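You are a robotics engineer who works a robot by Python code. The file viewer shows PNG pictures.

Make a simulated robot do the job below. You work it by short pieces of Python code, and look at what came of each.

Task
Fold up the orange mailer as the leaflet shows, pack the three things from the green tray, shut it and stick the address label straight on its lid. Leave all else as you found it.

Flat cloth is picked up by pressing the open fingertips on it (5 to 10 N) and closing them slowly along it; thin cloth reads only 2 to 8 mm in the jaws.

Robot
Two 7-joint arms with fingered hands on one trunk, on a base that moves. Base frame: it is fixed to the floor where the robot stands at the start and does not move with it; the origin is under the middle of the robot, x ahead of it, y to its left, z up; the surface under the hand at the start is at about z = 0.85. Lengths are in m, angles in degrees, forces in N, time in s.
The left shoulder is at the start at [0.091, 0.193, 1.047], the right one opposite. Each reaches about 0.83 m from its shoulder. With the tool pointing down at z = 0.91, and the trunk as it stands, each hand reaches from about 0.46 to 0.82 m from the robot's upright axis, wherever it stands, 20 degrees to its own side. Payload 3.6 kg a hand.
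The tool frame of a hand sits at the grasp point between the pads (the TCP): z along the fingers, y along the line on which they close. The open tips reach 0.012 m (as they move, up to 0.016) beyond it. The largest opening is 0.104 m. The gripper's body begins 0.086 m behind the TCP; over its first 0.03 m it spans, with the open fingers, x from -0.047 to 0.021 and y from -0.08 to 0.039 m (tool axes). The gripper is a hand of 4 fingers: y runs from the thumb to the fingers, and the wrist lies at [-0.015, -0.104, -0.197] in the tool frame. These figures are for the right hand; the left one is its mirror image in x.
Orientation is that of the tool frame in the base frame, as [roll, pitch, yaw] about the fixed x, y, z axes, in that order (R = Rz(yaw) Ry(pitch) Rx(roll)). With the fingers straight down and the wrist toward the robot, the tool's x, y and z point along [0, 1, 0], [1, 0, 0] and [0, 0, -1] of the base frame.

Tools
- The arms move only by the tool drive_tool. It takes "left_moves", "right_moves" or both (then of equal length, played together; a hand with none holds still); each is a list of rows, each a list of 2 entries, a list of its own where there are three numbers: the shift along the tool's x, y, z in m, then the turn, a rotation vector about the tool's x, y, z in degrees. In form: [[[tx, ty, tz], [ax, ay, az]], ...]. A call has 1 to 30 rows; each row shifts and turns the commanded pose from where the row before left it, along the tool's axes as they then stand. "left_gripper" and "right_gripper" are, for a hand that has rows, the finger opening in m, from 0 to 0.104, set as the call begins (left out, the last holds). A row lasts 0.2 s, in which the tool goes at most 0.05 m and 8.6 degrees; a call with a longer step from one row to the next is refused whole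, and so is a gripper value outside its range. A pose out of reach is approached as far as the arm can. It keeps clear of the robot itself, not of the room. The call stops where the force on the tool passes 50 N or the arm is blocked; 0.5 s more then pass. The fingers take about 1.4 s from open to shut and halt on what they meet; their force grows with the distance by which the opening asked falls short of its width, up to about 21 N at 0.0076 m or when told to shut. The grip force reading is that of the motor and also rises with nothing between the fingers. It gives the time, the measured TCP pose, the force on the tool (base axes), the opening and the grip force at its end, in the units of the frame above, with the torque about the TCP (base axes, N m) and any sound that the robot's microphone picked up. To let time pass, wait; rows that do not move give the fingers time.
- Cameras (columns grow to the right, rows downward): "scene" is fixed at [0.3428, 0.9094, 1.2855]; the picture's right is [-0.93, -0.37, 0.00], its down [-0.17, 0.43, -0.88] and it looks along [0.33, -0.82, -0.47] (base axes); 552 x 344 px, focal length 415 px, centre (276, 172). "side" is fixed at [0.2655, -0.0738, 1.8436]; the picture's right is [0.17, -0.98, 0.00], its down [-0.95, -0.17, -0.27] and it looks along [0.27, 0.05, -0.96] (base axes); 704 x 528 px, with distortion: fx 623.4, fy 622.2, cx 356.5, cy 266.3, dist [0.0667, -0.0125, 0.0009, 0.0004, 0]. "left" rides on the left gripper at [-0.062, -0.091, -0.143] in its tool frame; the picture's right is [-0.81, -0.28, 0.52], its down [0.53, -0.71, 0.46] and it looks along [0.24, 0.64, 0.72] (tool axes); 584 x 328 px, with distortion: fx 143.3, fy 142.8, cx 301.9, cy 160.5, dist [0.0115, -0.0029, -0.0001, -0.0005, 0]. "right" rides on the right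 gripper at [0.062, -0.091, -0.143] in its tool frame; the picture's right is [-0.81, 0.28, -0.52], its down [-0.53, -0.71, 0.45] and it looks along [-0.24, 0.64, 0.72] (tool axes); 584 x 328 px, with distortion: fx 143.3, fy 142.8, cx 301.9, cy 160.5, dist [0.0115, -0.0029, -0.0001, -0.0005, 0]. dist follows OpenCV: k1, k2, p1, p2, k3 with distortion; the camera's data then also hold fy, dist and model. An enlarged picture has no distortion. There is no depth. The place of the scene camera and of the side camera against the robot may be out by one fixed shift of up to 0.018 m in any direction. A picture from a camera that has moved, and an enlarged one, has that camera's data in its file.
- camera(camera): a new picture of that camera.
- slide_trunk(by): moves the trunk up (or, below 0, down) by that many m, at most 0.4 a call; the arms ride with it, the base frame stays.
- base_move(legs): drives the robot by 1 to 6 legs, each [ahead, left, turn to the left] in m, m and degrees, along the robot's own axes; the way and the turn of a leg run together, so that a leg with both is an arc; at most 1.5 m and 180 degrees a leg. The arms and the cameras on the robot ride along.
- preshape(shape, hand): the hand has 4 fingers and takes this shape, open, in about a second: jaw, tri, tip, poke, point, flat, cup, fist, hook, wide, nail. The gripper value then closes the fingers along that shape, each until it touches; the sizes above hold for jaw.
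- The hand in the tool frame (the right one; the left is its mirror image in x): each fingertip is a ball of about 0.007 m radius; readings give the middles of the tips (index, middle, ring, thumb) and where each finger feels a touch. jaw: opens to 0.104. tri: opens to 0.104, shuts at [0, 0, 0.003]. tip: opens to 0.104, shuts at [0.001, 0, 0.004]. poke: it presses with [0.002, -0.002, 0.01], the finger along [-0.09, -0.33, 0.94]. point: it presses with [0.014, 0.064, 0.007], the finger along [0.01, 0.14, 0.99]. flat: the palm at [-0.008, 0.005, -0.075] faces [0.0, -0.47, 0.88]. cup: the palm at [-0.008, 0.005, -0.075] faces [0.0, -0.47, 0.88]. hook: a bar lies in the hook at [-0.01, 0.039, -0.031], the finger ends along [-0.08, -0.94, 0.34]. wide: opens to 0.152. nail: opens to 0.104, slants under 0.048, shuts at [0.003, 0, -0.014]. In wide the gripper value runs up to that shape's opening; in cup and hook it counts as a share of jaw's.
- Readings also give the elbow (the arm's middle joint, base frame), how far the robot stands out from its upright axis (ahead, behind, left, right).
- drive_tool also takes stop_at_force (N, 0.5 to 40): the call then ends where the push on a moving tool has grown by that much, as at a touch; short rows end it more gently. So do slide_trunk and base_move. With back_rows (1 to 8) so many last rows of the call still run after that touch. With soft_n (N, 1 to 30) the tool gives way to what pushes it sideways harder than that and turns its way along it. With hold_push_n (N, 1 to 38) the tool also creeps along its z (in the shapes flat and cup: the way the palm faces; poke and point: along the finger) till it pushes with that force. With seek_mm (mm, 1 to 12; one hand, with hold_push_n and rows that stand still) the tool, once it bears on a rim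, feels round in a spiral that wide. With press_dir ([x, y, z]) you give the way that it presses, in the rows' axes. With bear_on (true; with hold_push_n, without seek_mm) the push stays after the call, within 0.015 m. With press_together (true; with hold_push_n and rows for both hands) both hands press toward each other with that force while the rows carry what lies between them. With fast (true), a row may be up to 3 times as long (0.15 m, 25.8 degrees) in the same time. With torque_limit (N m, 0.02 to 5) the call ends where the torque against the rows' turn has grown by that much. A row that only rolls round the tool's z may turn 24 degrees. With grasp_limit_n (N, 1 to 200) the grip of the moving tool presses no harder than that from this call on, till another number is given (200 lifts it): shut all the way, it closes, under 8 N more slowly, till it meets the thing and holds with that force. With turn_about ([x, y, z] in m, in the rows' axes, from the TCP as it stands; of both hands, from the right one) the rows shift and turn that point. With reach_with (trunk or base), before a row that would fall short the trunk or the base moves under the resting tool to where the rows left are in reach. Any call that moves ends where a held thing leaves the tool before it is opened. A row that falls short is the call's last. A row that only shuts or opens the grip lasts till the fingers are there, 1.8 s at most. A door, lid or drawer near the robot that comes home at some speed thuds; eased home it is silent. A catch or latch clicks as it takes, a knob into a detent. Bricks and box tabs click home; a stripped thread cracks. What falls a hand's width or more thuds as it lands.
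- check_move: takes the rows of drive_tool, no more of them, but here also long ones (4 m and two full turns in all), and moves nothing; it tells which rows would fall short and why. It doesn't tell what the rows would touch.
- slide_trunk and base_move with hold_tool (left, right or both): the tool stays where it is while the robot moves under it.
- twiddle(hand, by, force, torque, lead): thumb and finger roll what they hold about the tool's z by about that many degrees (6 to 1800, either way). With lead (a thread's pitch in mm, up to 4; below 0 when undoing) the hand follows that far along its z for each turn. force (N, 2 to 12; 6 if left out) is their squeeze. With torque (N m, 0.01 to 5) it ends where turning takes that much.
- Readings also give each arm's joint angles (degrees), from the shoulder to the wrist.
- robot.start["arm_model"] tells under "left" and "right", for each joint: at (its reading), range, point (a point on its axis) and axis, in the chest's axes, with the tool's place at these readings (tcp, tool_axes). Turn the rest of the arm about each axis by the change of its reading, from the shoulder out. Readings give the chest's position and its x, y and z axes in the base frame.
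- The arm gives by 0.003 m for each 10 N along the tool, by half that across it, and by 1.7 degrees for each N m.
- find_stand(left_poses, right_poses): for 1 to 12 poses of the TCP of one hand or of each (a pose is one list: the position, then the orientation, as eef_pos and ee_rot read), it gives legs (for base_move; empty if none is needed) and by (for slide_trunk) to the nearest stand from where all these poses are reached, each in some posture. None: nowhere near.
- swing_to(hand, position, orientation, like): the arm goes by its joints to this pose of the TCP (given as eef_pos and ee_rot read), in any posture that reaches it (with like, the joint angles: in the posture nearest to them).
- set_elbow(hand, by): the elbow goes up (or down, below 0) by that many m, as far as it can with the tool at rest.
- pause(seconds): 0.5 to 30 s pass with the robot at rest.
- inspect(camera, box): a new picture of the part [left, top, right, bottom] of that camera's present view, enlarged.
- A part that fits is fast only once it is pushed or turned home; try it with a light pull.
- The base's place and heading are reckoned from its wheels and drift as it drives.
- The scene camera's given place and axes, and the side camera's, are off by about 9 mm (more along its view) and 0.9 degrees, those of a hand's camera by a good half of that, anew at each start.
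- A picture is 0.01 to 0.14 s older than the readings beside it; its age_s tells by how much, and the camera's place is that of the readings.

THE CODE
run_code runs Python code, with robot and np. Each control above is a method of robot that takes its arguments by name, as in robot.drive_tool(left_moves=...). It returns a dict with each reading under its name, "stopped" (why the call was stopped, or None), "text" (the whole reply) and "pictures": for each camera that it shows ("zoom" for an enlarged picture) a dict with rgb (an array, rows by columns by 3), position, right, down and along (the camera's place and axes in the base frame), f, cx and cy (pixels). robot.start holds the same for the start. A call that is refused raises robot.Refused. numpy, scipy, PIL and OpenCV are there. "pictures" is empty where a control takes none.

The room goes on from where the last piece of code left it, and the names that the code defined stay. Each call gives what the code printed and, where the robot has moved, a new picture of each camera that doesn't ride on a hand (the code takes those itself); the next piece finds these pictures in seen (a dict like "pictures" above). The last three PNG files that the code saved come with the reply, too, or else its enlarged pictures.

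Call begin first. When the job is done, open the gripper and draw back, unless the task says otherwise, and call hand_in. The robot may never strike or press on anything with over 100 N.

Request:
begin()

```text
The code runs in /workdir/runs/start0.
time: 0.0
left_eef_pos: [0.4682, 0.1798, 1.1163]
left_ee_rot: [-180.0, -0.1, 90.0]
left_wrist_force: [-0.4, 0.1, 0.4]
left_moment: [-0.01, -0.03, 0.02]
left_gripper_width: 0.1039
left_grip_force: 0.0
left_shape: jaw
left_fingertips: [[-0.006, 0.0585, 0.0026], [0.0112, 0.059, 0.003], [0.0278, 0.0599, -0.0003], [-0.0003, -0.0589, 0.0023]]
left_joint angles: [139.9, 47.0, -51.8, 112.8, 83.3, -115.2, 59.1]
left_elbow: [0.3106, 0.405, 1.1206]
right_eef_pos: [0.475, -0.1927, 1.1361]
right_ee_rot: [179.9, 0.0, 90.0]
right_wrist_force: [-0.3, -0.5, 0.8]
right_moment: [0.01, 0.0, 0.01]
right_gripper_width: 0.1039
right_grip_force: 0.0
right_shape: jaw
right_fingertips: [[0.0063, 0.0572, 0.0029], [-0.011, 0.0588, 0.0045], [-0.0285, 0.0592, -0.0006], [0.0003, -0.0589, 0.0014]]
right_joint angles: [143.3, 47.2, -53.0, 107.9, -96.2, 115.2, -124.9]
right_elbow: [0.3025, -0.4045, 1.1339]
trunk travel left (down, up): [-0.275, 0.261]
robot x, y, heading: [0.0012, 0.0021, -0.1]
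stands out: [0.551, 0.288, 0.482, 0.483]
chest position: [0.075, -0.0009, 1.0572]
chest axes: [[0.8142, 0.0, -0.5806], [0.0, 1.0, 0.0], [0.5806, 0.0, 0.8142]]
at 0 s; pictures: scene, side
```

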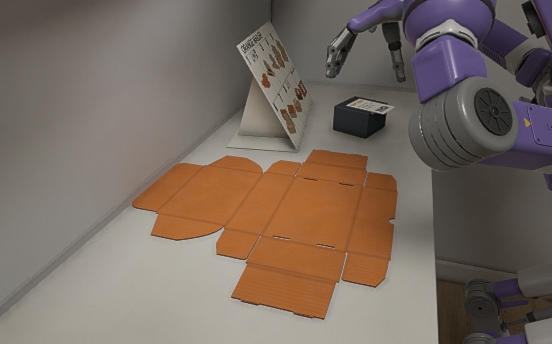

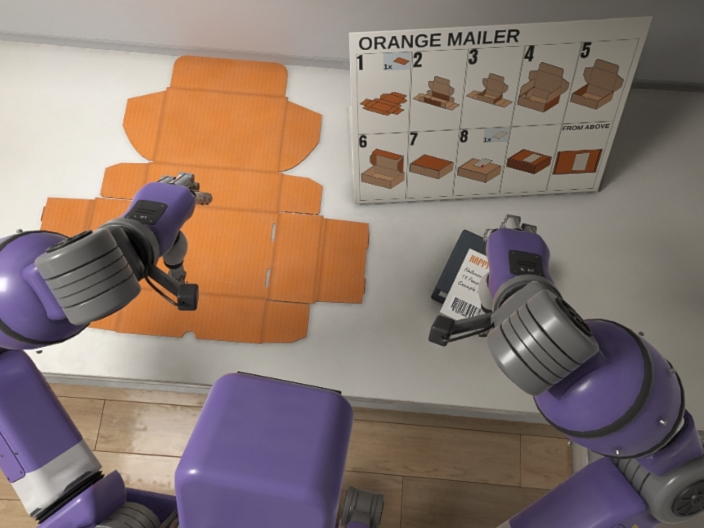

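```python
import json
print({k:(v if k not in('pictures','text') else None) for k,v in robot.start.items()})
r=robot.inspect(camera='side',box=[345,15,660,210])
r=robot.inspect(camera='side',box=[350,45,505,135])
r=robot.inspect(camera='side',box=[495,35,650,125])
```

```text
{'stopped': None, 'text': None, 'time': 0.0, 'left_eef_pos': [0.4682, 0.1798, 1.1163], 'left_ee_rot': [-180.0, -0.1, 90.0], 'left_wrist_force': [-0.4, 0.1, 0.4], 'left_moment': [-0.01, -0.03, 0.02], 'left_gripper_width': 0.1039, 'left_grip_force': 0.0, 'left_shape': 'jaw', 'left_fingertips': [[-0.006, 0.0585, 0.0026], [0.0112, 0.059, 0.003], [0.0278, 0.0599, -0.0003], [-0.0003, -0.0589, 0.0023]], 'left_joint angles': [139.9, 47.0, -51.8, 112.8, 83.3, -115.2, 59.1], 'left_elbow': [0.3106, 0.405, 1.1206], 'right_eef_pos': [0.475, -0.1927, 1.1361], 'right_ee_rot': [179.9, 0.0, 90.0], 'right_wrist_force': [-0.3, -0.5, 0.8], 'right_moment': [0.01, 0.0, 0.01], 'right_gripper_width': 0.1039, 'right_grip_force': 0.0, 'right_shape': 'jaw', 'right_fingertips': [[0.0063, 0.0572, 0.0029], [-0.011, 0.0588, 0.0045], [-0.0285, 0.0592, -0.0006], [0.0003, -0.0589, 0.0014]], 'right_joint angles': [143.3, 47.2, -53.0, 107.9, -96.2, 115.2, -124.9], 'right_elbow': [0.3025, -0.4045, 1.1339], 'trunk travel left (down, up)': [-0.275, 0.261], 'robot x, y, heading': [0.0012, 0.0021, -0.1], 'stands out': [0.551, 0.288, 0.482, 0.483], 'chest position': [0.075, -0.0009, 1.0572], 'chest axes': [[0.8142, 0.0, -0.5806], [0.0, 1.0, 0.0], [0.5806, 0.0, 0.8142]], 'pictures': None, 'arm_model': {'left': {'at': [139.94, 46.99, -51.76, 112.77, 83.32, -115.17, 59.14], 'range': [[-66.0, 170.0], [-23.0, 147.0], [-147.0, 147.0], [2.0, 144.0], [-164.0, 164.0], [-115.0, 115.0], [-172.0, 172.0]], 'point': [[0.02, 0.1246, 0.0], [0.02, 0.1926,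 0.0], [0.0611, 0.2611, 0.0489], [0.1539, 0.4051, 0.1873], [0.1401, 0.3472, 0.2634], [0.088, 0.195, 0.3751], [0.1405, 0.195, 0.3586]], 'axis': [[0.0, -1.0, 0.0], [-0.7653, 0.0, 0.6436], [-0.439, -0.7313, -0.522], [0.8924, -0.4222, -0.1591], [0.2659, 0.777, -0.5706], [-0.2583, -0.5129, -0.8187], [-0.9537, 0.0, 0.3009]], 'slides': [False, False, False, False, False, False, False], 'tcp': [0.2876, 0.18, 0.2752], 'tool_axes': [[0.0, 1.0, 0.0], [0.8142, 0.0, 0.5805], [0.5805, 0.0, -0.8142]]}, 'right': {'at': [143.3, 47.21, -53.04, 107.94, -96.21, 115.16, -124.91], 'range': [[-66.0, 170.0], [-23.0, 147.0], [-147.0, 147.0], [2.0, 144.0], [-164.0, 164.0], [-115.0, 115.0], [-172.0, 172.0]], 'point': [[0.02, -0.1246, 0.0], [0.02, -0.1926, 0.0], [0.058, -0.2613, 0.051], [0.1428, -0.4057, 0.1941], [0.1298, -0.3528, 0.274], [0.0808, -0.2074, 0.3956], [0.1333, -0.2074, 0.3791]], 'axis': [[0.0, -1.0, 0.0], [0.8018, 0.0, -0.5976], [0.406, -0.7338, 0.5447], [-0.9043, -0.4085, 0.1238], [-0.2503, 0.7425, 0.6213], [-0.2459, 0.5719, -0.7826], [0.954, -0.0001, -0.2998]], 'slides': [False, False, False, False, False, False, False], 'tcp': [0.2805, -0.1924, 0.2959], 'tool_axes': [[0.0, 1.0, -0.0004], [0.8136, 0.0002, 0.5815], [0.5815, -0.0004, -0.8136]]}}}
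at 0 s; pictures: 002_zoom.png, 003_zoom.png, 004_zoom.png
```

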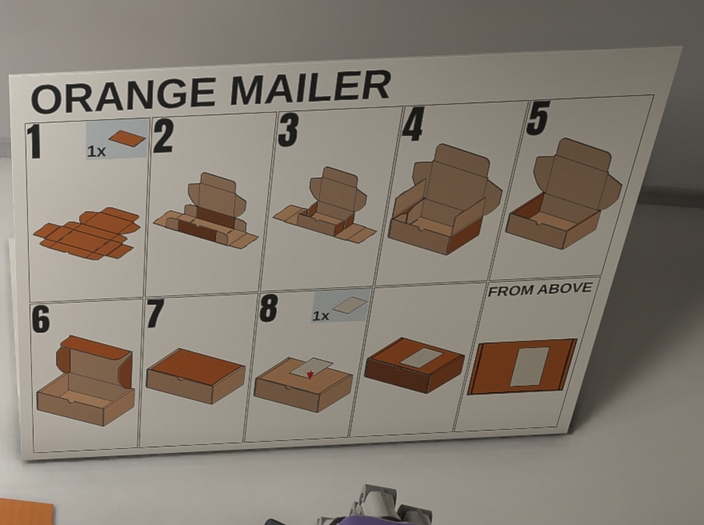

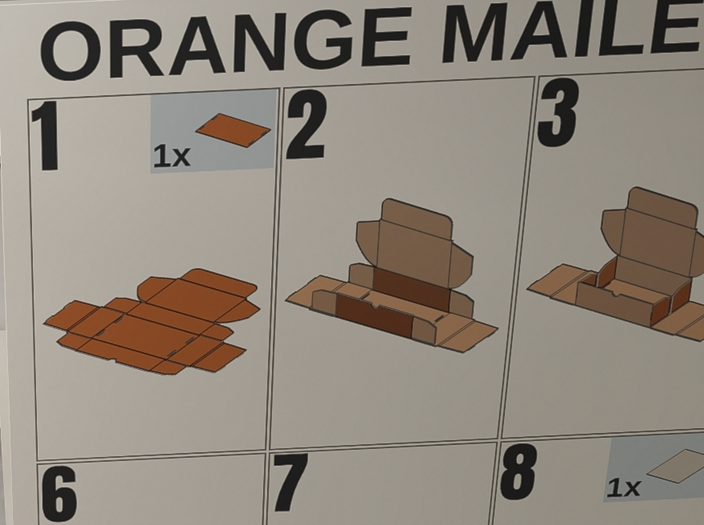

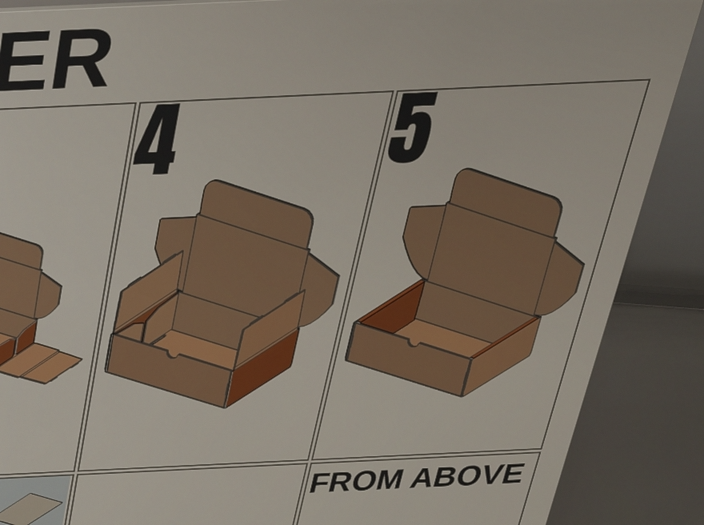

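```python
from PIL import Image
def save(rgb,name,s=1):
    im=Image.fromarray(np.asarray(rgb).astype(np.uint8))
    if s!=1: im=im.resize((int(im.width*s),int(im.height*s)),Image.LANCZOS)
    im.save(name)
r=robot.inspect(camera='side',box=[352,125,462,205])
r=robot.inspect(camera='side',box=[450,120,560,200])
r=robot.inspect(camera='side',box=[530,115,630,195])
```

```text
at 0 s; pictures: 005_zoom.png, 006_zoom.png, 007_zoom.png
```

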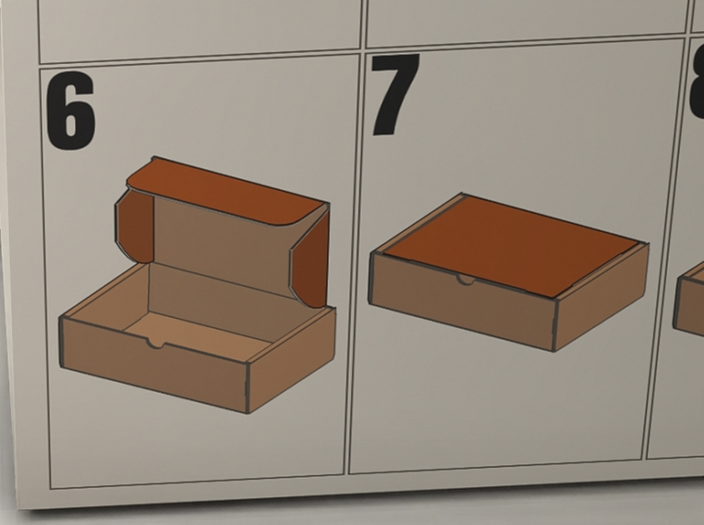

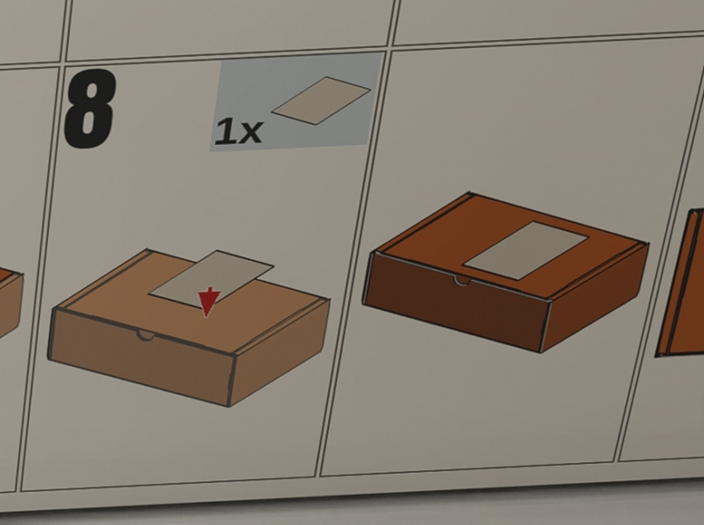

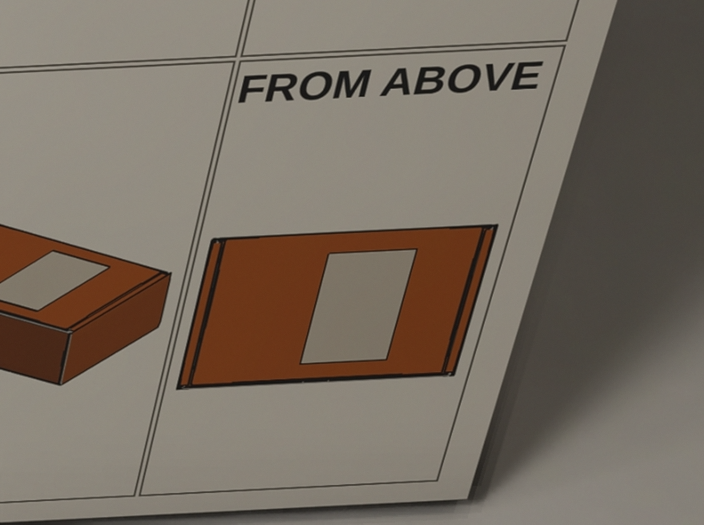

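```python
for c in ['left','right']:
    r=robot.camera(camera=c); save(r['pictures'][c]['rgb'],c+'.png',2)
    print({k:v for k,v in r['pictures'][c].items() if k!='rgb'})
r=robot.camera(camera='scene'); save(r['pictures']['scene']['rgb'],'scene.png',2)
```

```text
{'position': array([0.3787, 0.1174, 1.2584]), 'right': array([-0.2729, -0.8113, -0.5171]), 'down': array([-0.7139,  0.5311, -0.4565]), 'along': array([ 0.6449,  0.2447, -0.724 ]), 'f': 143.3, 'cx': 301.9, 'cy': 160.5, 'fy': 142.8, 'dist': array([ 0.0115, -0.0029, -0.0001, -0.0005,  0.    ]), 'model': 'radial', 'age_s': 0.038}
{'position': array([ 0.3828, -0.1296,  1.2799]), 'right': array([ 0.2769, -0.8102,  0.5165]), 'down': array([-0.7115, -0.5341, -0.4565]), 'along': array([ 0.6457, -0.2411, -0.7245]), 'f': 143.3, 'cx': 301.9, 'cy': 160.5, 'fy': 142.8, 'dist': array([ 0.0115, -0.0029, -0.0001, -0.0005,  0.    ]), 'model': 'radial', 'age_s': 0.023}
at 0 s; pictures: left.png, right.png, scene.png
```

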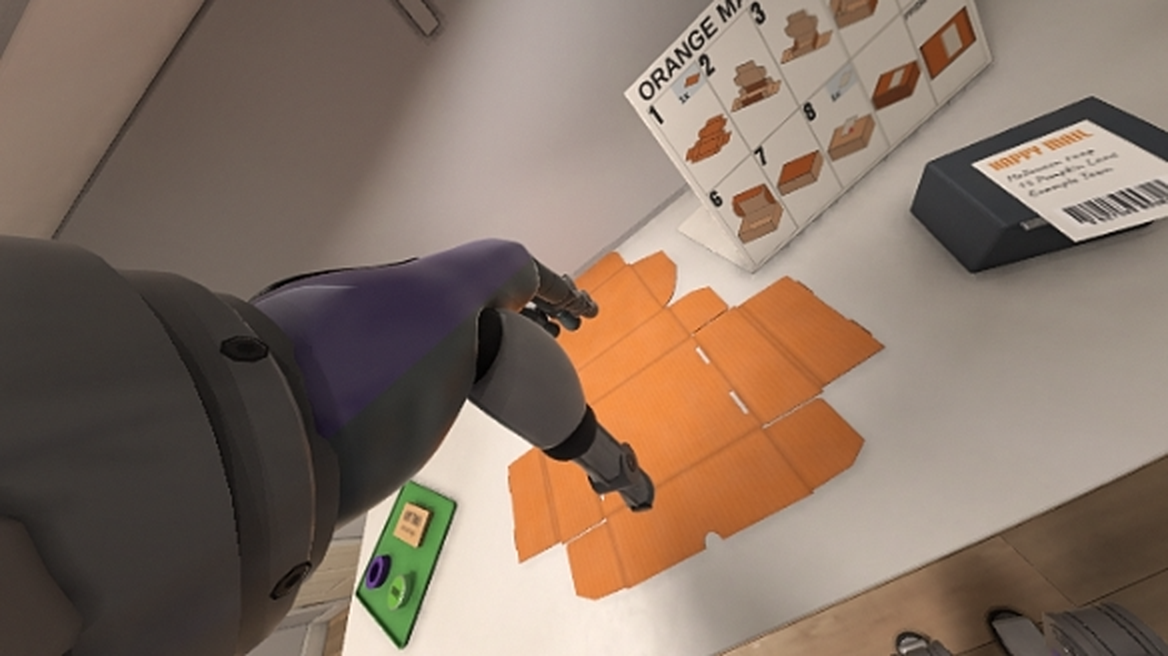

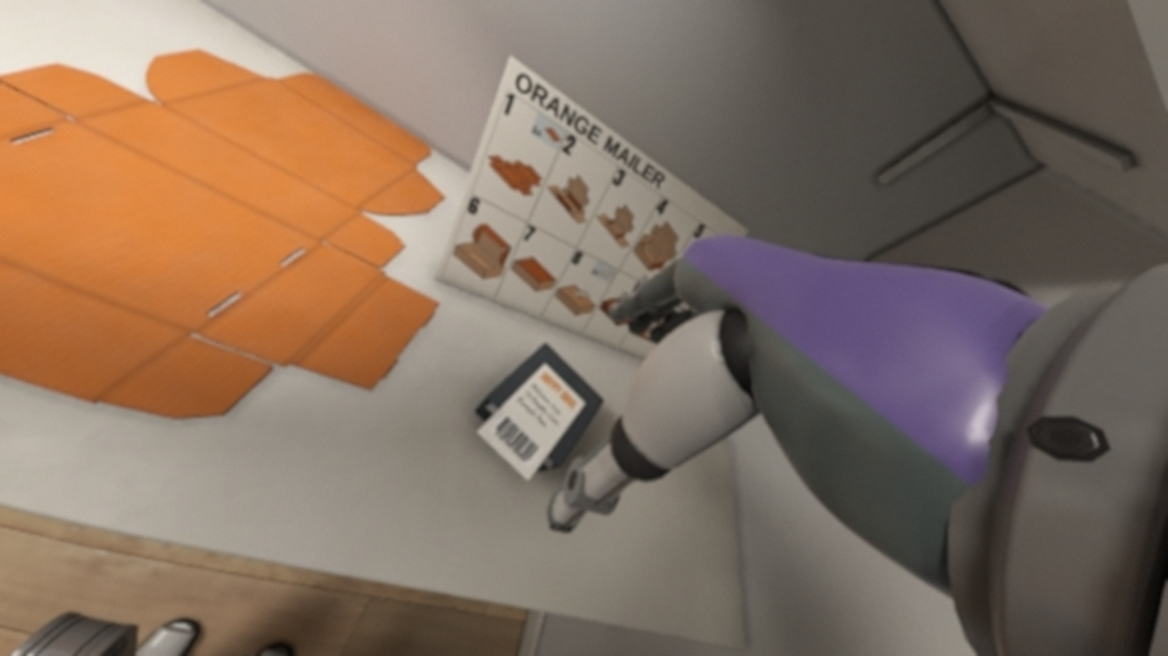

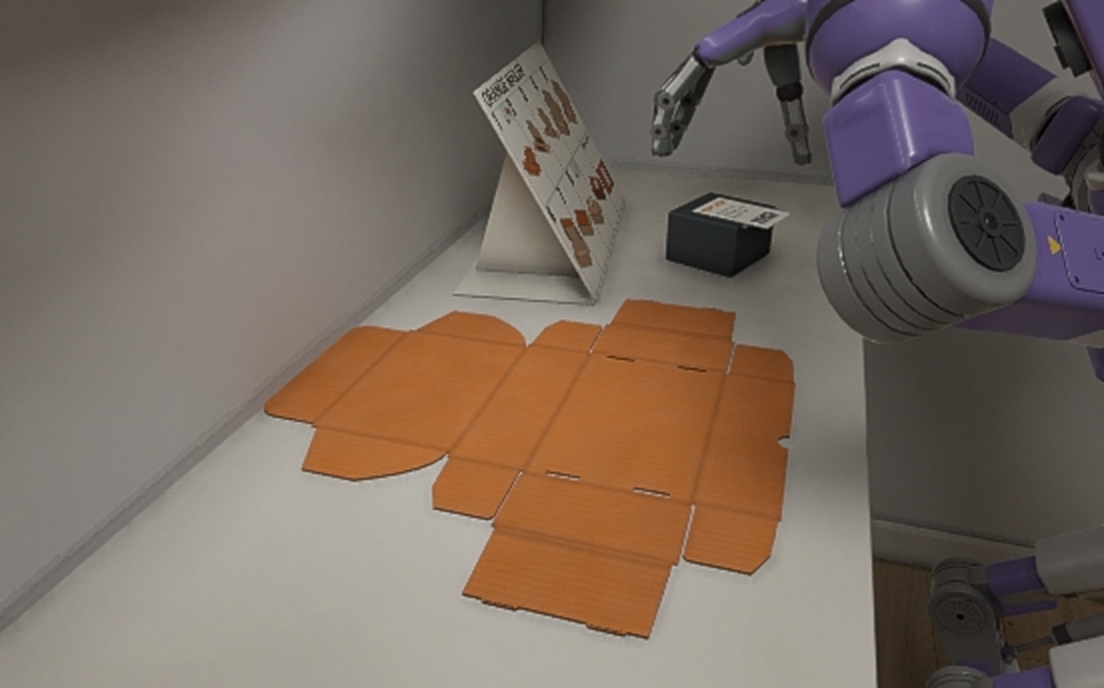

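```python
import cv2, time
from scipy.spatial.transform import Rotation as Rot, Slerp
np.set_printoptions(precision=4,suppress=True,linewidth=160)
S=dict(robot.start)
def upd(r):
    for k,v in r.items():
        if k not in('pictures','text'): S[k]=v
    return r
def Rm(e): return Rot.from_euler('xyz',e,degrees=True).as_matrix()
def eul(R): return Rot.from_matrix(R).as_euler('xyz',degrees=True)
def pose(h): return np.array(S[h+'_eef_pos'],float),Rm(S[h+'_ee_rot'])
def ray(P,u,v):
    K=np.array([[P['f'],0,P['cx']],[0,P.get('fy',P['f']),P['cy']],[0,0,1.]])
    d=P.get('dist',None)
    if d is None: x,y=(u-K[0,2])/K[0,0],(v-K[1,2])/K[1,1]
    else: x,y=cv2.undistortPoints(np.array([[[u,v]]],float),K,np.array(d,float))[0,0]
    w=x*np.array(P['right'])+y*np.array(P['down'])+np.array(P['along'])
    return np.array(P['position'],float),w/np.linalg.norm(w)
def onz(P,u,v,z=0.85):
    o,w=ray(P,u,v); return o+w*(z-o[2])/w[2]
def proj(P,X):
    X=np.atleast_2d(X)-np.array(P['position'])
    c=np.stack([X@np.array(P['right']),X@np.array(P['down']),X@np.array(P['along'])],1)
    K=np.array([[P['f'],0,P['cx']],[0,P.get('fy',P['f']),P['cy']],[0,0,1.]])
    d=P.get('dist',None); d=np.zeros(5) if d is None else np.array(d,float)
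    return cv2.projectPoints(c,np.zeros(3),np.zeros(3),K,d)[0][:,0]
def tri(*obs):
    A=np.zeros((3,3));b=np.zeros(3)
    rs=[ray(*o) for o in obs]
    for o,w in rs:
        M=np.eye(3)-np.outer(w,w);A+=M;b+=M@o
    X=np.linalg.solve(A,b)
    return X,[float(np.linalg.norm(np.cross(X-o,w))) for o,w in rs]
def cam(c,name=None,s=2):
    r=robot.camera(camera=c);P=r['pictures'][c]
    if name: save(P['rgb'],name,s)
    return P
def zoom(c,box,name=None):
    r=robot.inspect(camera=c,box=[int(b) for b in box]);P=r['pictures']['zoom']
    if name: save(P['rgb'],name)
    return P
def ortho(P,z,x0,x1,y0,y1,res=0.0006,name=None,grid=0.05):
    xs=np.arange(x1,x0,-res);ys=np.arange(y1,y0,-res)
    X,Y=np.meshgrid(xs,ys,indexing='ij')
    uv=proj(P,np.stack([X.ravel(),Y.ravel(),np.full(X.size,z)],1)).astype(np.float32)
    im=cv2.remap(np.asarray(P['rgb']),uv[:,0].reshape(X.shape),uv[:,1].reshape(X.shape),cv2.INTER_CUBIC)
    im=np.ascontiguousarray(im)
    if grid:
        for gx in np.arange(np.ceil(x0/grid)*grid,x1,grid):
            i=int(round((x1-gx)/res));cv2.line(im,(0,i),(8,i),(0,0,255),1);cv2.putText(im,'%.2f'%gx,(10,i+4),0,0.4,(0,0,255),1)
            for gy in np.arange(np.ceil(y0/grid)*grid,y1,grid):
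                j=int(round((y1-gy)/res));cv2.drawMarker(im,(j,i),(0,0,255),cv2.MARKER_CROSS,5,1)
        for gy in np.arange(np.ceil(y0/grid)*grid,y1,grid):
            j=int(round((y1-gy)/res));cv2.putText(im,'%.2f'%gy,(j-15,12),0,0.4,(0,0,255),1)
    if name: save(im,name)
    return im
def mkrows(p0,R0,wps,step=0.03,astep=7.0,n=None):
    rows=[]
    for k,(p1,R1) in enumerate(wps):
        p1=np.array(p1,float); R1=R0 if R1 is None else R1
        rv=Rot.from_matrix(R0.T@R1).as_rotvec()
        m=max(1,int(np.ceil(np.linalg.norm(p1-p0)/step-1e-9)),int(np.ceil(np.degrees(np.linalg.norm(rv))/astep-1e-9)))
        if n is not None: m=n[k] if hasattr(n,'__len__') else n
        dR=Rot.from_rotvec(rv/m).as_matrix();R=R0.copy()
        for i in range(m):
            rows.append([(R.T@((p1-p0)/m)).tolist(),np.degrees(rv/m).tolist()]);R=R@dR
        p0,R0=p1,R1
    return rows
def show(h,r=None):
    print(h,'t',S['time'],'pos',S[h+'_eef_pos'],'rot',S[h+'_ee_rot'],'F',S[h+'_wrist_force'],'w',S[h+'_gripper_width'],'gf',S[h+'_grip_force'],'stop',S.get('stopped'))
Z0=[[0,0,0],[0,0,0]]
def go(h,wps,step=0.03,astep=7.0,grip=None,quiet=False,n=None,**kw):
    p0,R0=pose(h)
    rows=mkrows(p0,R0,wps,step,astep,n)
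    r=None
    for i in range(0,len(rows),30):
        a={h+'_moves':rows[i:i+30]}
        if grip is not None:a[h+'_gripper']=grip
        r=upd(robot.drive_tool(**a,**kw))
        if r['stopped']: break
    if not quiet: show(h)
    return r
def chk(h,wps):
    p0,R0=pose(h);rows=mkrows(p0,R0,wps,1,180)
    return robot.check_move(**{h+'_moves':rows})
P0=cam('side')
print(np.array([onz(P0,*p) for p in [(178,57),(287,65),(42,200),(369,222),(365,303),(303,341),(264,342),(95,328)]]))
r=chk('left',[([0.42,0.42,1.2],None)]);print(r['text'])
print(robot.start['text'])
```

```text
[[ 0.8717  0.3594  0.85  ]
 [ 0.8911  0.1632  0.85  ]
 [ 0.5632  0.5144  0.85  ]
 [ 0.6202 -0.0332  0.85  ]
 [ 0.481  -0.0502  0.85  ]
 [ 0.4027  0.037   0.85  ]
 [ 0.3905  0.098   0.85  ]
 [ 0.3675  0.3669  0.85  ]]
every row is in reach
left fingertips at the last pose, as now bent (base frame): [[0.478, 0.414, 1.196], [0.479, 0.431, 1.195], [0.48, 0.448, 1.199], [0.361, 0.42, 1.197]]
time: 0.0
left_eef_pos: [0.4682, 0.1798, 1.1163]
left_ee_rot: [-180.0, -0.1, 90.0]
left_wrist_force: [-0.4, 0.1, 0.4]
left_moment: [-0.01, -0.03, 0.02]
left_gripper_width: 0.1039
left_grip_force: 0.0
left_shape: jaw
left_fingertips: [[-0.006, 0.0585, 0.0026], [0.0112, 0.059, 0.003], [0.0278, 0.0599, -0.0003], [-0.0003, -0.0589, 0.0023]]
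left_joint angles: [139.9, 47.0, -51.8, 112.8, 83.3, -115.2, 59.1]
left_elbow: [0.3106, 0.405, 1.1206]
right_eef_pos: [0.475, -0.1927, 1.1361]
right_ee_rot: [179.9, 0.0, 90.0]
right_wrist_force: [-0.3, -0.5, 0.8]
right_moment: [0.01, 0.0, 0.01]
right_gripper_width: 0.1039
right_grip_force: 0.0
right_shape: jaw
right_fingertips: [[0.0063, 0.0572, 0.0029], [-0.011, 0.0588, 0.0045], [-0.0285, 0.0592, -0.0006], [0.0003, -0.0589, 0.0014]]
right_joint angles: [143.3, 47.2, -53.0, 107.9, -96.2, 115.2, -124.9]
right_elbow: [0.3025, -0.4045, 1.1339]
trunk travel left (down, up): [-0.275, 0.261]
robot x, y, heading: [0.0012, 0.0021, -0.1]
stands out: [0.551, 0.288, 0.482, 0.483]
chest position: [0.075, -0.0009, 1.0572]
chest axes: [[0.8142, 0.0, -0.5806], [0.0, 1.0, 0.0], [0.5806, 0.0, 0.8142]]
at 0 s; pictures: scene, side
```

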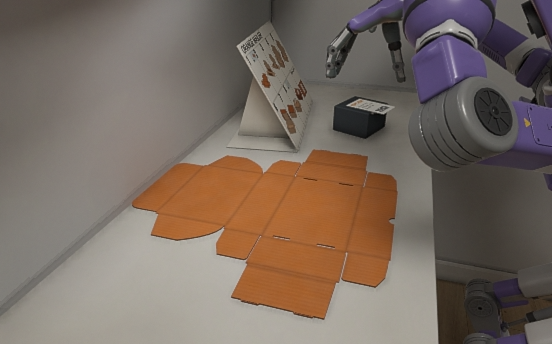

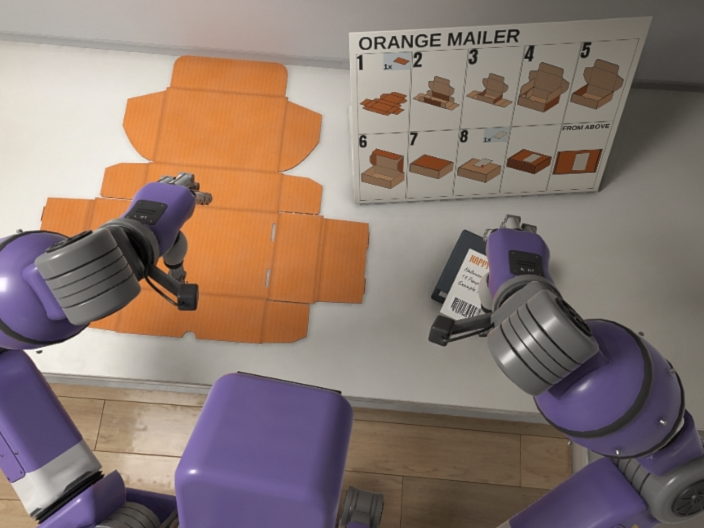

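```python
go('left',[([0.42,0.56,1.13],None)])
P0=cam('side'); PS0=cam('scene')
ortho(P0,0.853,0.28,0.95,-0.1,0.75,0.0007,'o_side.png')
ortho(PS0,0.853,0.28,0.95,-0.1,0.75,0.0007,'o_scene.png')
PL=cam('left','left.png')
```

```text
left t 3.1 pos [0.4203, 0.5599, 1.1292] rot [180.0, 0.1, 90.0] F [-0.2, 0.1, -0.2] w 0.1039 gf 0.1 stop None
at 3 s; pictures: scene, side, o_side.png, o_scene.png, left.png
```

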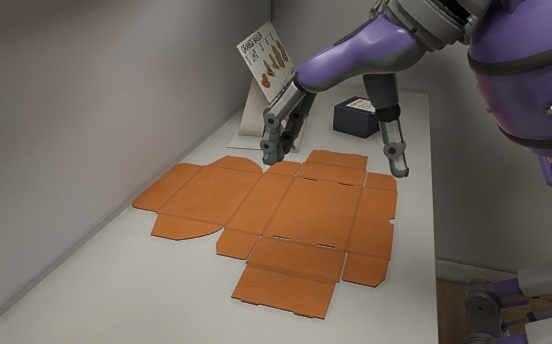

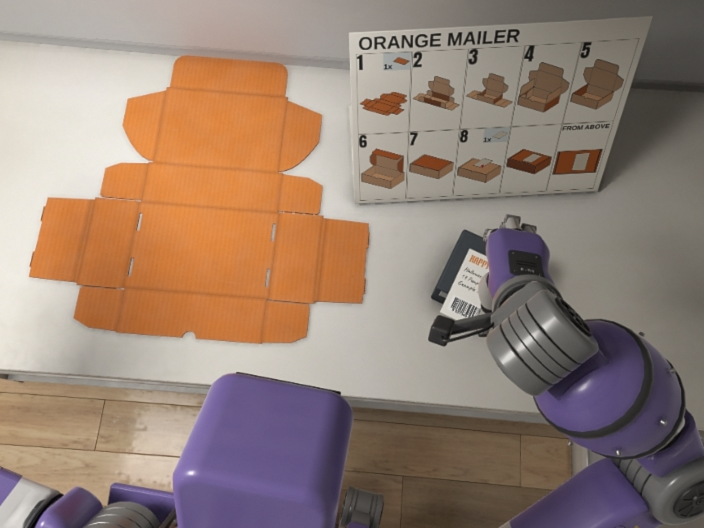

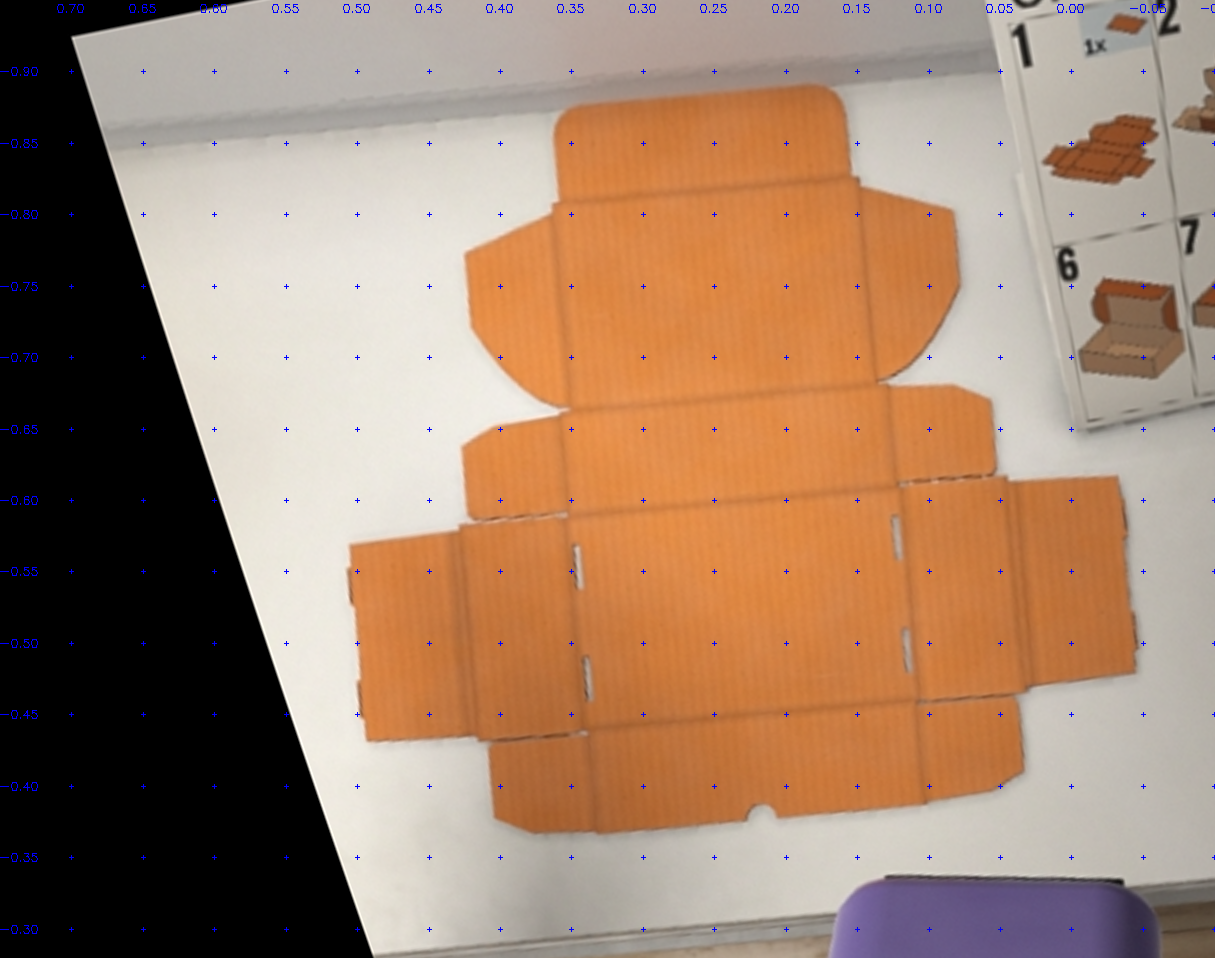

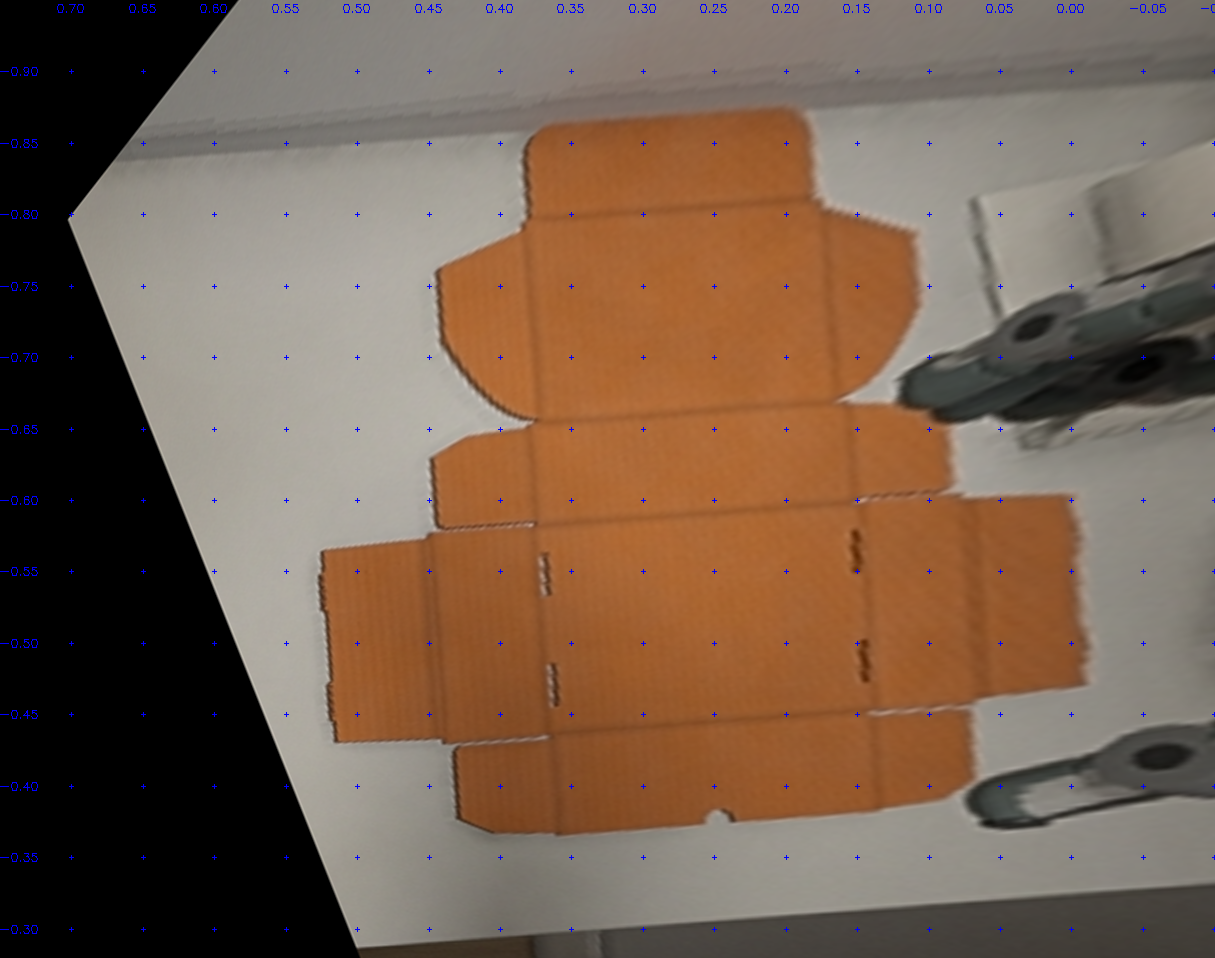

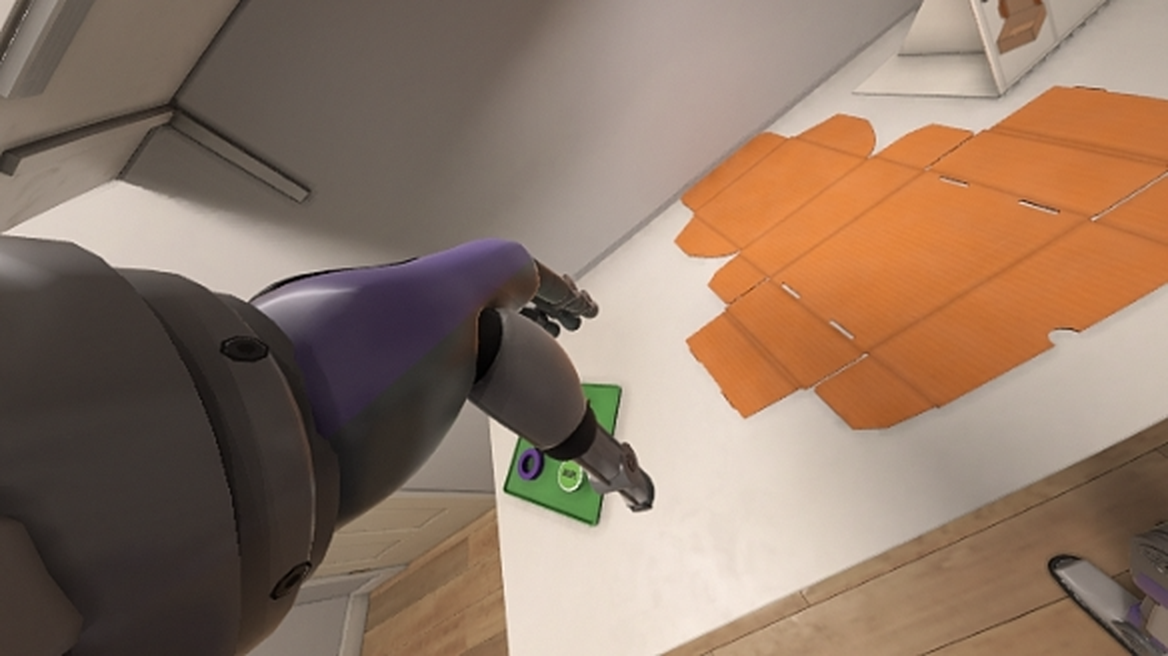

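```python
zoom('scene',[215,255,345,335]);zoom('scene',[320,210,420,300]);zoom('scene',[125,170,255,265])
```

```text
at 3 s; pictures: 019_zoom.png, 020_zoom.png, 021_zoom.png
```

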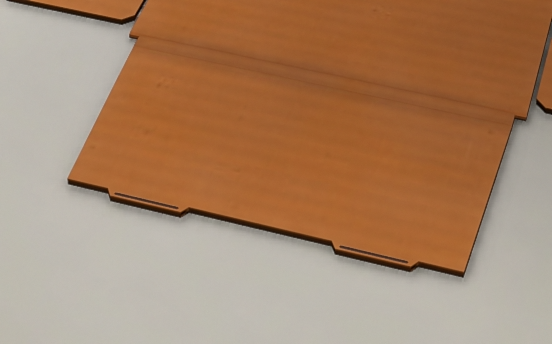

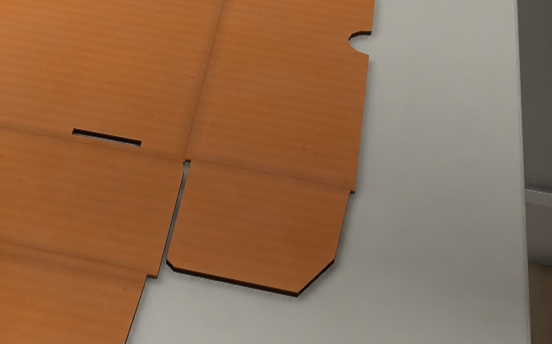

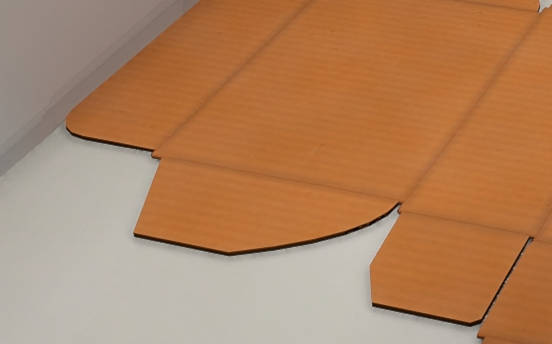

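```python
go('left',[([0.46,0.25,1.13],None)])
r=upd(robot.base_move(legs=[[0,0.19,0],[0,0,4.6]]));print(r['text'])
```

```text
left t 5.8 pos [0.4585, 0.2487, 1.1305] rot [-180.0, -0.2, 90.1] F [0.0, -0.7, 0.4] w 0.1039 gf 0.1 stop None
time: 8.6
left_eef_pos: [0.4409, 0.4684, 1.1302]
left_ee_rot: [179.9, 0.0, 94.2]
left_wrist_force: [0.2, -0.1, 0.0]
left_moment: [-0.01, 0.01, 0.03]
left_gripper_width: 0.1039
left_grip_force: 0.1
left_shape: jaw
left_fingertips: [[-0.006, 0.0585, 0.0026], [0.0112, 0.059, 0.003], [0.0278, 0.0599, -0.0003], [-0.0003, -0.0589, 0.0023]]
left_joint angles: [147.2, 59.1, -57.8, 110.1, 88.9, -110.4, 48.6]
left_elbow: [0.2207, 0.6517, 1.1258]
right_eef_pos: [0.4902, 0.0295, 1.1363]
right_ee_rot: [179.8, 0.0, 94.3]
right_wrist_force: [0.1, -0.6, 0.1]
right_moment: [-0.01, -0.01, 0.01]
right_gripper_width: 0.1039
right_grip_force: 0.0
right_shape: jaw
right_fingertips: [[0.0063, 0.0572, 0.0029], [-0.011, 0.0588, 0.0045], [-0.0285, 0.0592, -0.0006], [0.0003, -0.0589, 0.0014]]
right_joint angles: [143.7, 47.0, -53.0, 107.6, -96.1, 115.4, -125.0]
right_elbow: [0.3338, -0.1953, 1.1316]
trunk travel left (down, up): [-0.273, 0.263]
robot x, y, heading: [0.0003, 0.1883, 4.3]
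stands out: [0.551, 0.289, 0.523, 0.483]
chest position: [0.0767, 0.193, 1.0569]
chest axes: [[0.8109, 0.0593, -0.5821], [-0.0728, 0.9973, 0.0002], [0.5806, 0.0422, 0.8131]]
at 9 s; pictures: scene, side
```

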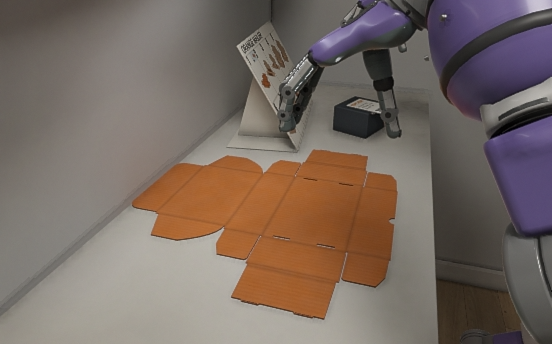

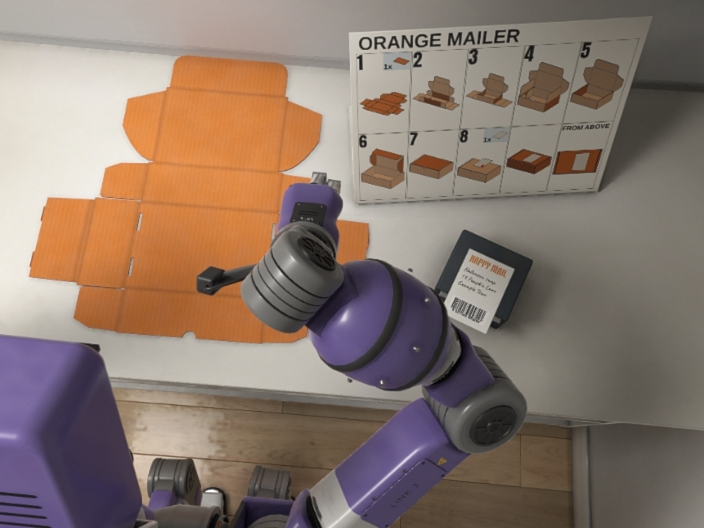

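```python
ims=[]
for sh in ['point','poke','flat','nail','tip','hook']:
    r=upd(robot.preshape(shape=sh,hand='left'))
    print(sh,S['left_fingertips'],S['left_gripper_width'],S['left_eef_pos'])
    P=zoom('scene',[250,0,470,150]); im=np.ascontiguousarray(P['rgb']).copy()
    p,R=pose('left')
    cv2.putText(im,sh,(10,20),0,0.7,(255,255,0),2)
    for t in S['left_fingertips']:
        u=proj(P,p+R@np.array(t))[0];cv2.circle(im,(int(u[0]),int(u[1])),3,(255,0,0),-1)
    ims.append(im)
save(np.vstack([np.hstack(ims[i:i+2]) for i in (0,2,4)]),'shapes.png')
```

```text
point [[-0.0142, 0.0639, -0.0017], [0.0104, -0.008, -0.0523], [0.0247, -0.0105, -0.0602], [-0.0181, 0.0334, -0.0267]] 0.0 [0.4408, 0.4689, 1.1302]
poke [[-0.0018, -0.0002, 0.0031], [0.009, -0.0035, -0.0425], [0.0254, -0.007, -0.051], [-0.0138, 0.0014, -0.0371]] 0.0 [0.4408, 0.4688, 1.1302]
flat [[-0.0094, 0.0913, -0.02], [0.011, 0.101, -0.0133], [0.0316, 0.09, -0.0168], [-0.0425, 0.055, -0.0471]] 0.0959 [0.4409, 0.4688, 1.1301]
nail [[0.0, 0.0594, 0.0022], [0.0094, -0.0034, -0.0423], [0.0246, -0.0071, -0.0486], [-0.0051, -0.0537, 0.004]] 0.1 [0.4408, 0.4689, 1.1302]
tip [[0.0006, 0.0576, 0.0014], [0.009, -0.0029, -0.047], [0.025, -0.007, -0.0548], [0.0003, -0.0592, 0.0016]] 0.1038 [0.4408, 0.4689, 1.1301]
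hook [[-0.0087, 0.034, -0.0162], [0.0105, 0.0399, -0.0089], [0.0272, 0.0342, -0.0142], [-0.0478, 0.0498, -0.0418]] 0.0399 [0.4408, 0.4688, 1.1302]
at 16 s; pictures: scene, side, shapes.png
```

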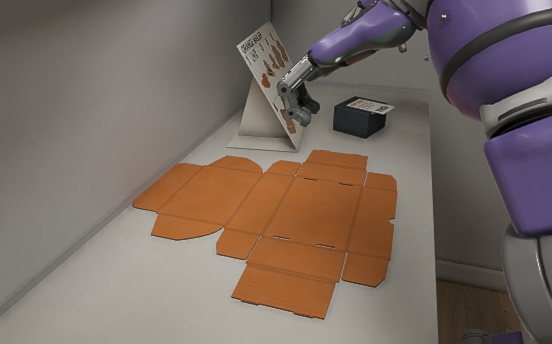

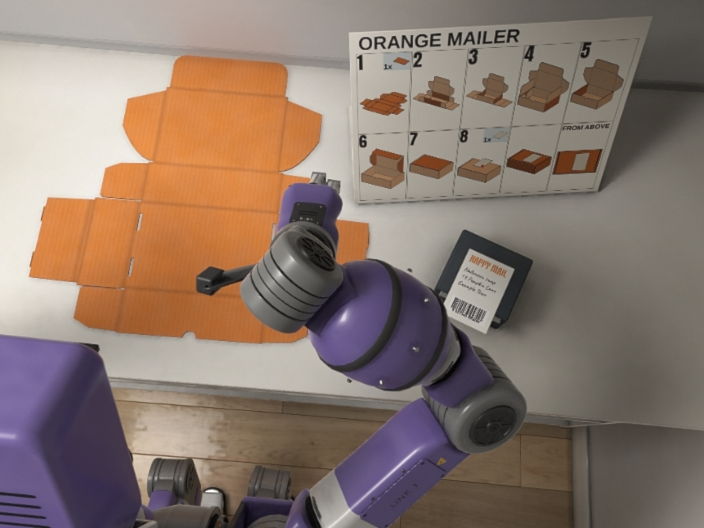

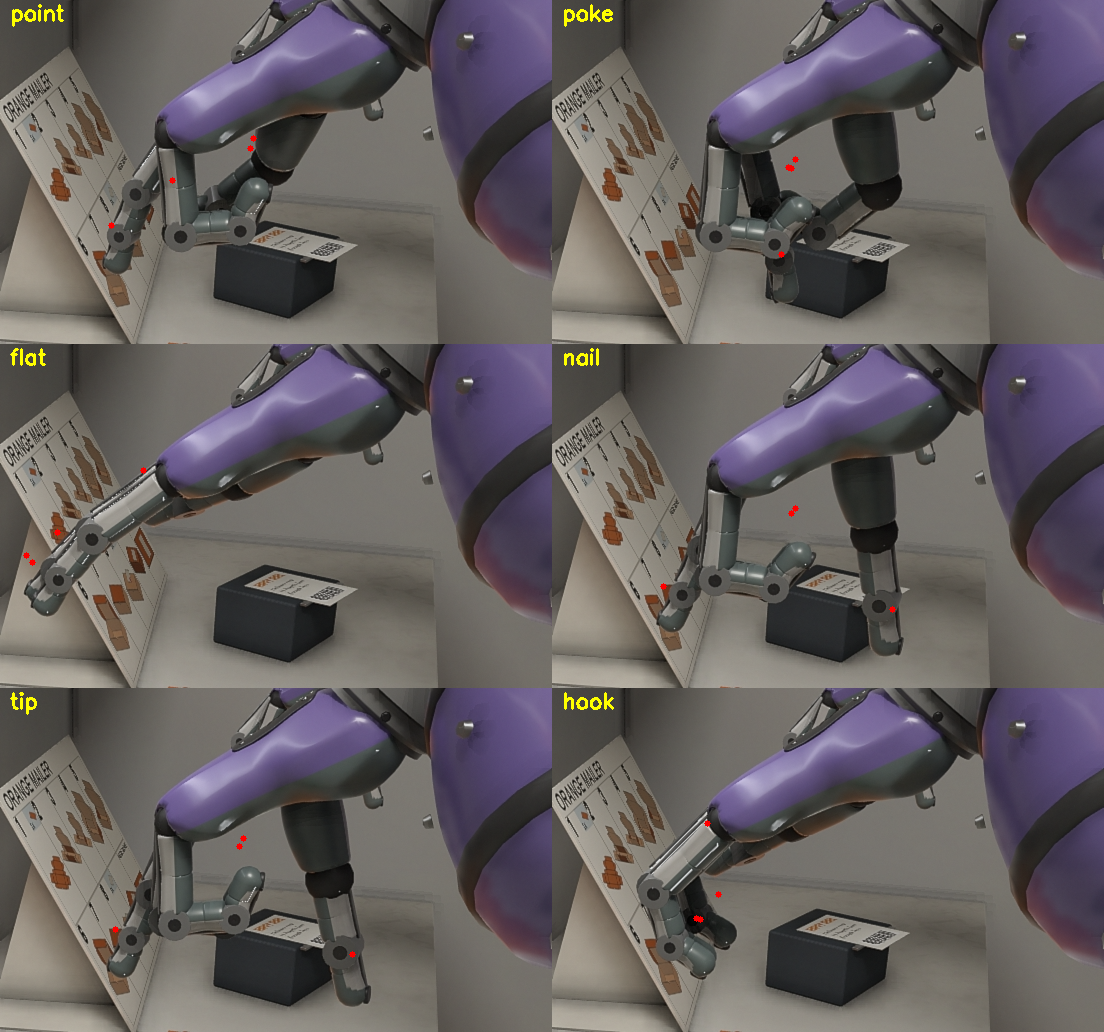

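```python
from scipy.optimize import least_squares
AM=robot.start['arm_model']
def chest():
    return np.array(S['chest position']),np.array(S['chest axes']).T
def fk(h,q,ch=None,pts=False):
    m=AM[h];R=np.eye(3);t=np.zeros(3);P=[];A=[]
    for i in range(7):
        a=np.array(m['axis'][i]);a=a/np.linalg.norm(a);p=np.array(m['point'][i])
        P.append(R@p+t);A.append(R@a)
        Ri=Rot.from_rotvec(a*np.radians(q[i]-m['at'][i])).as_matrix()
        t=R@(p-Ri@p)+t;R=R@Ri
    c,C=ch or chest()
    pos=c+C@(R@np.array(m['tcp'])+t);Rt=C@R@np.array(m['tool_axes']).T
    if pts: return pos,Rt,[c+C@p for p in P],[C@a for a in A]
    return pos,Rt
for h in ['left','right']:
    p,R,P,A=fk(h,S[h+'_joint angles'],pts=True);print(p,eul(R),S[h+'_eef_pos'],S[h+'_ee_rot']);print(np.array(P)); print([R.T@(x-p) for x in P[4:]],R.T@A[6])
def ik(h,p,R,q0=None,ch=None,iters=80,margin=1.0):
    q=np.array(S[h+'_joint angles'] if q0 is None else q0,float);rg=np.array(AM[h]['range'])
    lo,hi=rg[:,0]+margin,rg[:,1]-margin; q=np.clip(q,lo,hi)
    for it in range(iters):
        pp,RR,P,A=fk(h,q,ch,True)
        U,_,Vt=np.linalg.svd(RR);RR=U@Vt
        e=np.r_[p-pp,0.25*Rot.from_matrix(R@RR.T).as_rotvec()]
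        if np.linalg.norm(e)<3e-4:break
        J=np.array([np.r_[np.cross(a,pp-x),0.25*a] for a,x in zip(A,P)]).T
        free=np.ones(7,bool)
        for k in range(3):
            Jf=J*free;dq=np.degrees(Jf.T@np.linalg.solve(Jf@Jf.T+1e-4*np.eye(6),e))
            bad=((q<=lo+1e-6)&(dq<0))|((q>=hi-1e-6)&(dq>0))
            if not bad.any():break
            free&=~bad
        s=min(1,12/np.abs(dq).max());q=np.clip(q+s*dq,lo,hi)
    return q,np.linalg.norm(e),P
r=upd(robot.preshape(shape='flat',hand='left'));r=upd(robot.preshape(shape='flat',hand='right'))
print(S['left_fingertips'],S['right_fingertips'])
```

```text
[0.4413 0.4701 1.1296] [-179.9963    0.0043   94.2091] [0.4408, 0.4688, 1.1302] [179.9, 0.0, 94.2]
[[0.0837 0.3188 1.0453]
 [0.0788 0.3867 1.0453]
 [0.1175 0.4701 1.063 ]
 [0.2227 0.6529 1.1265]
 [0.2701 0.6107 1.1993]
 [0.3359 0.4774 1.3268]
 [0.369  0.4798 1.2829]]
[array([ 0.1527, -0.1603, -0.0697]), array([ 0.015 , -0.1045, -0.1972]), array([ 0.015 , -0.0714, -0.1533])] [ 0.     -0.6019 -0.7986]
[0.4892 0.0308 1.1371] [179.9713   0.0281  94.2088] [0.4901, 0.03, 1.1364] [179.8, 0.0, 94.3]
[[ 0.1019  0.0703  1.0453]
 [ 0.1068  0.0025  1.0453]
 [ 0.1724 -0.0614  1.0651]
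 [ 0.3347 -0.1937  1.1333]
 [ 0.3663 -0.1386  1.2062]
 [ 0.386   0.0082  1.3343]
 [ 0.419   0.0106  1.2903]]
[array([-0.1599, -0.135 , -0.0691]), array([-0.015 , -0.1045, -0.1972]), array([-0.015 , -0.0714, -0.1533])] [0.     0.6019 0.7987]
[[-0.0117, 0.0958, -0.0245], [0.01, 0.1063, -0.0202], [0.0318, 0.0973, -0.0239], [-0.0404, 0.0569, -0.0475]] [[0.0106, 0.0946, -0.0233], [-0.0095, 0.1038, -0.0172], [-0.0322, 0.0934, -0.0206], [0.0479, 0.0509, -0.0437]]
at 18 s; pictures: scene, side
```

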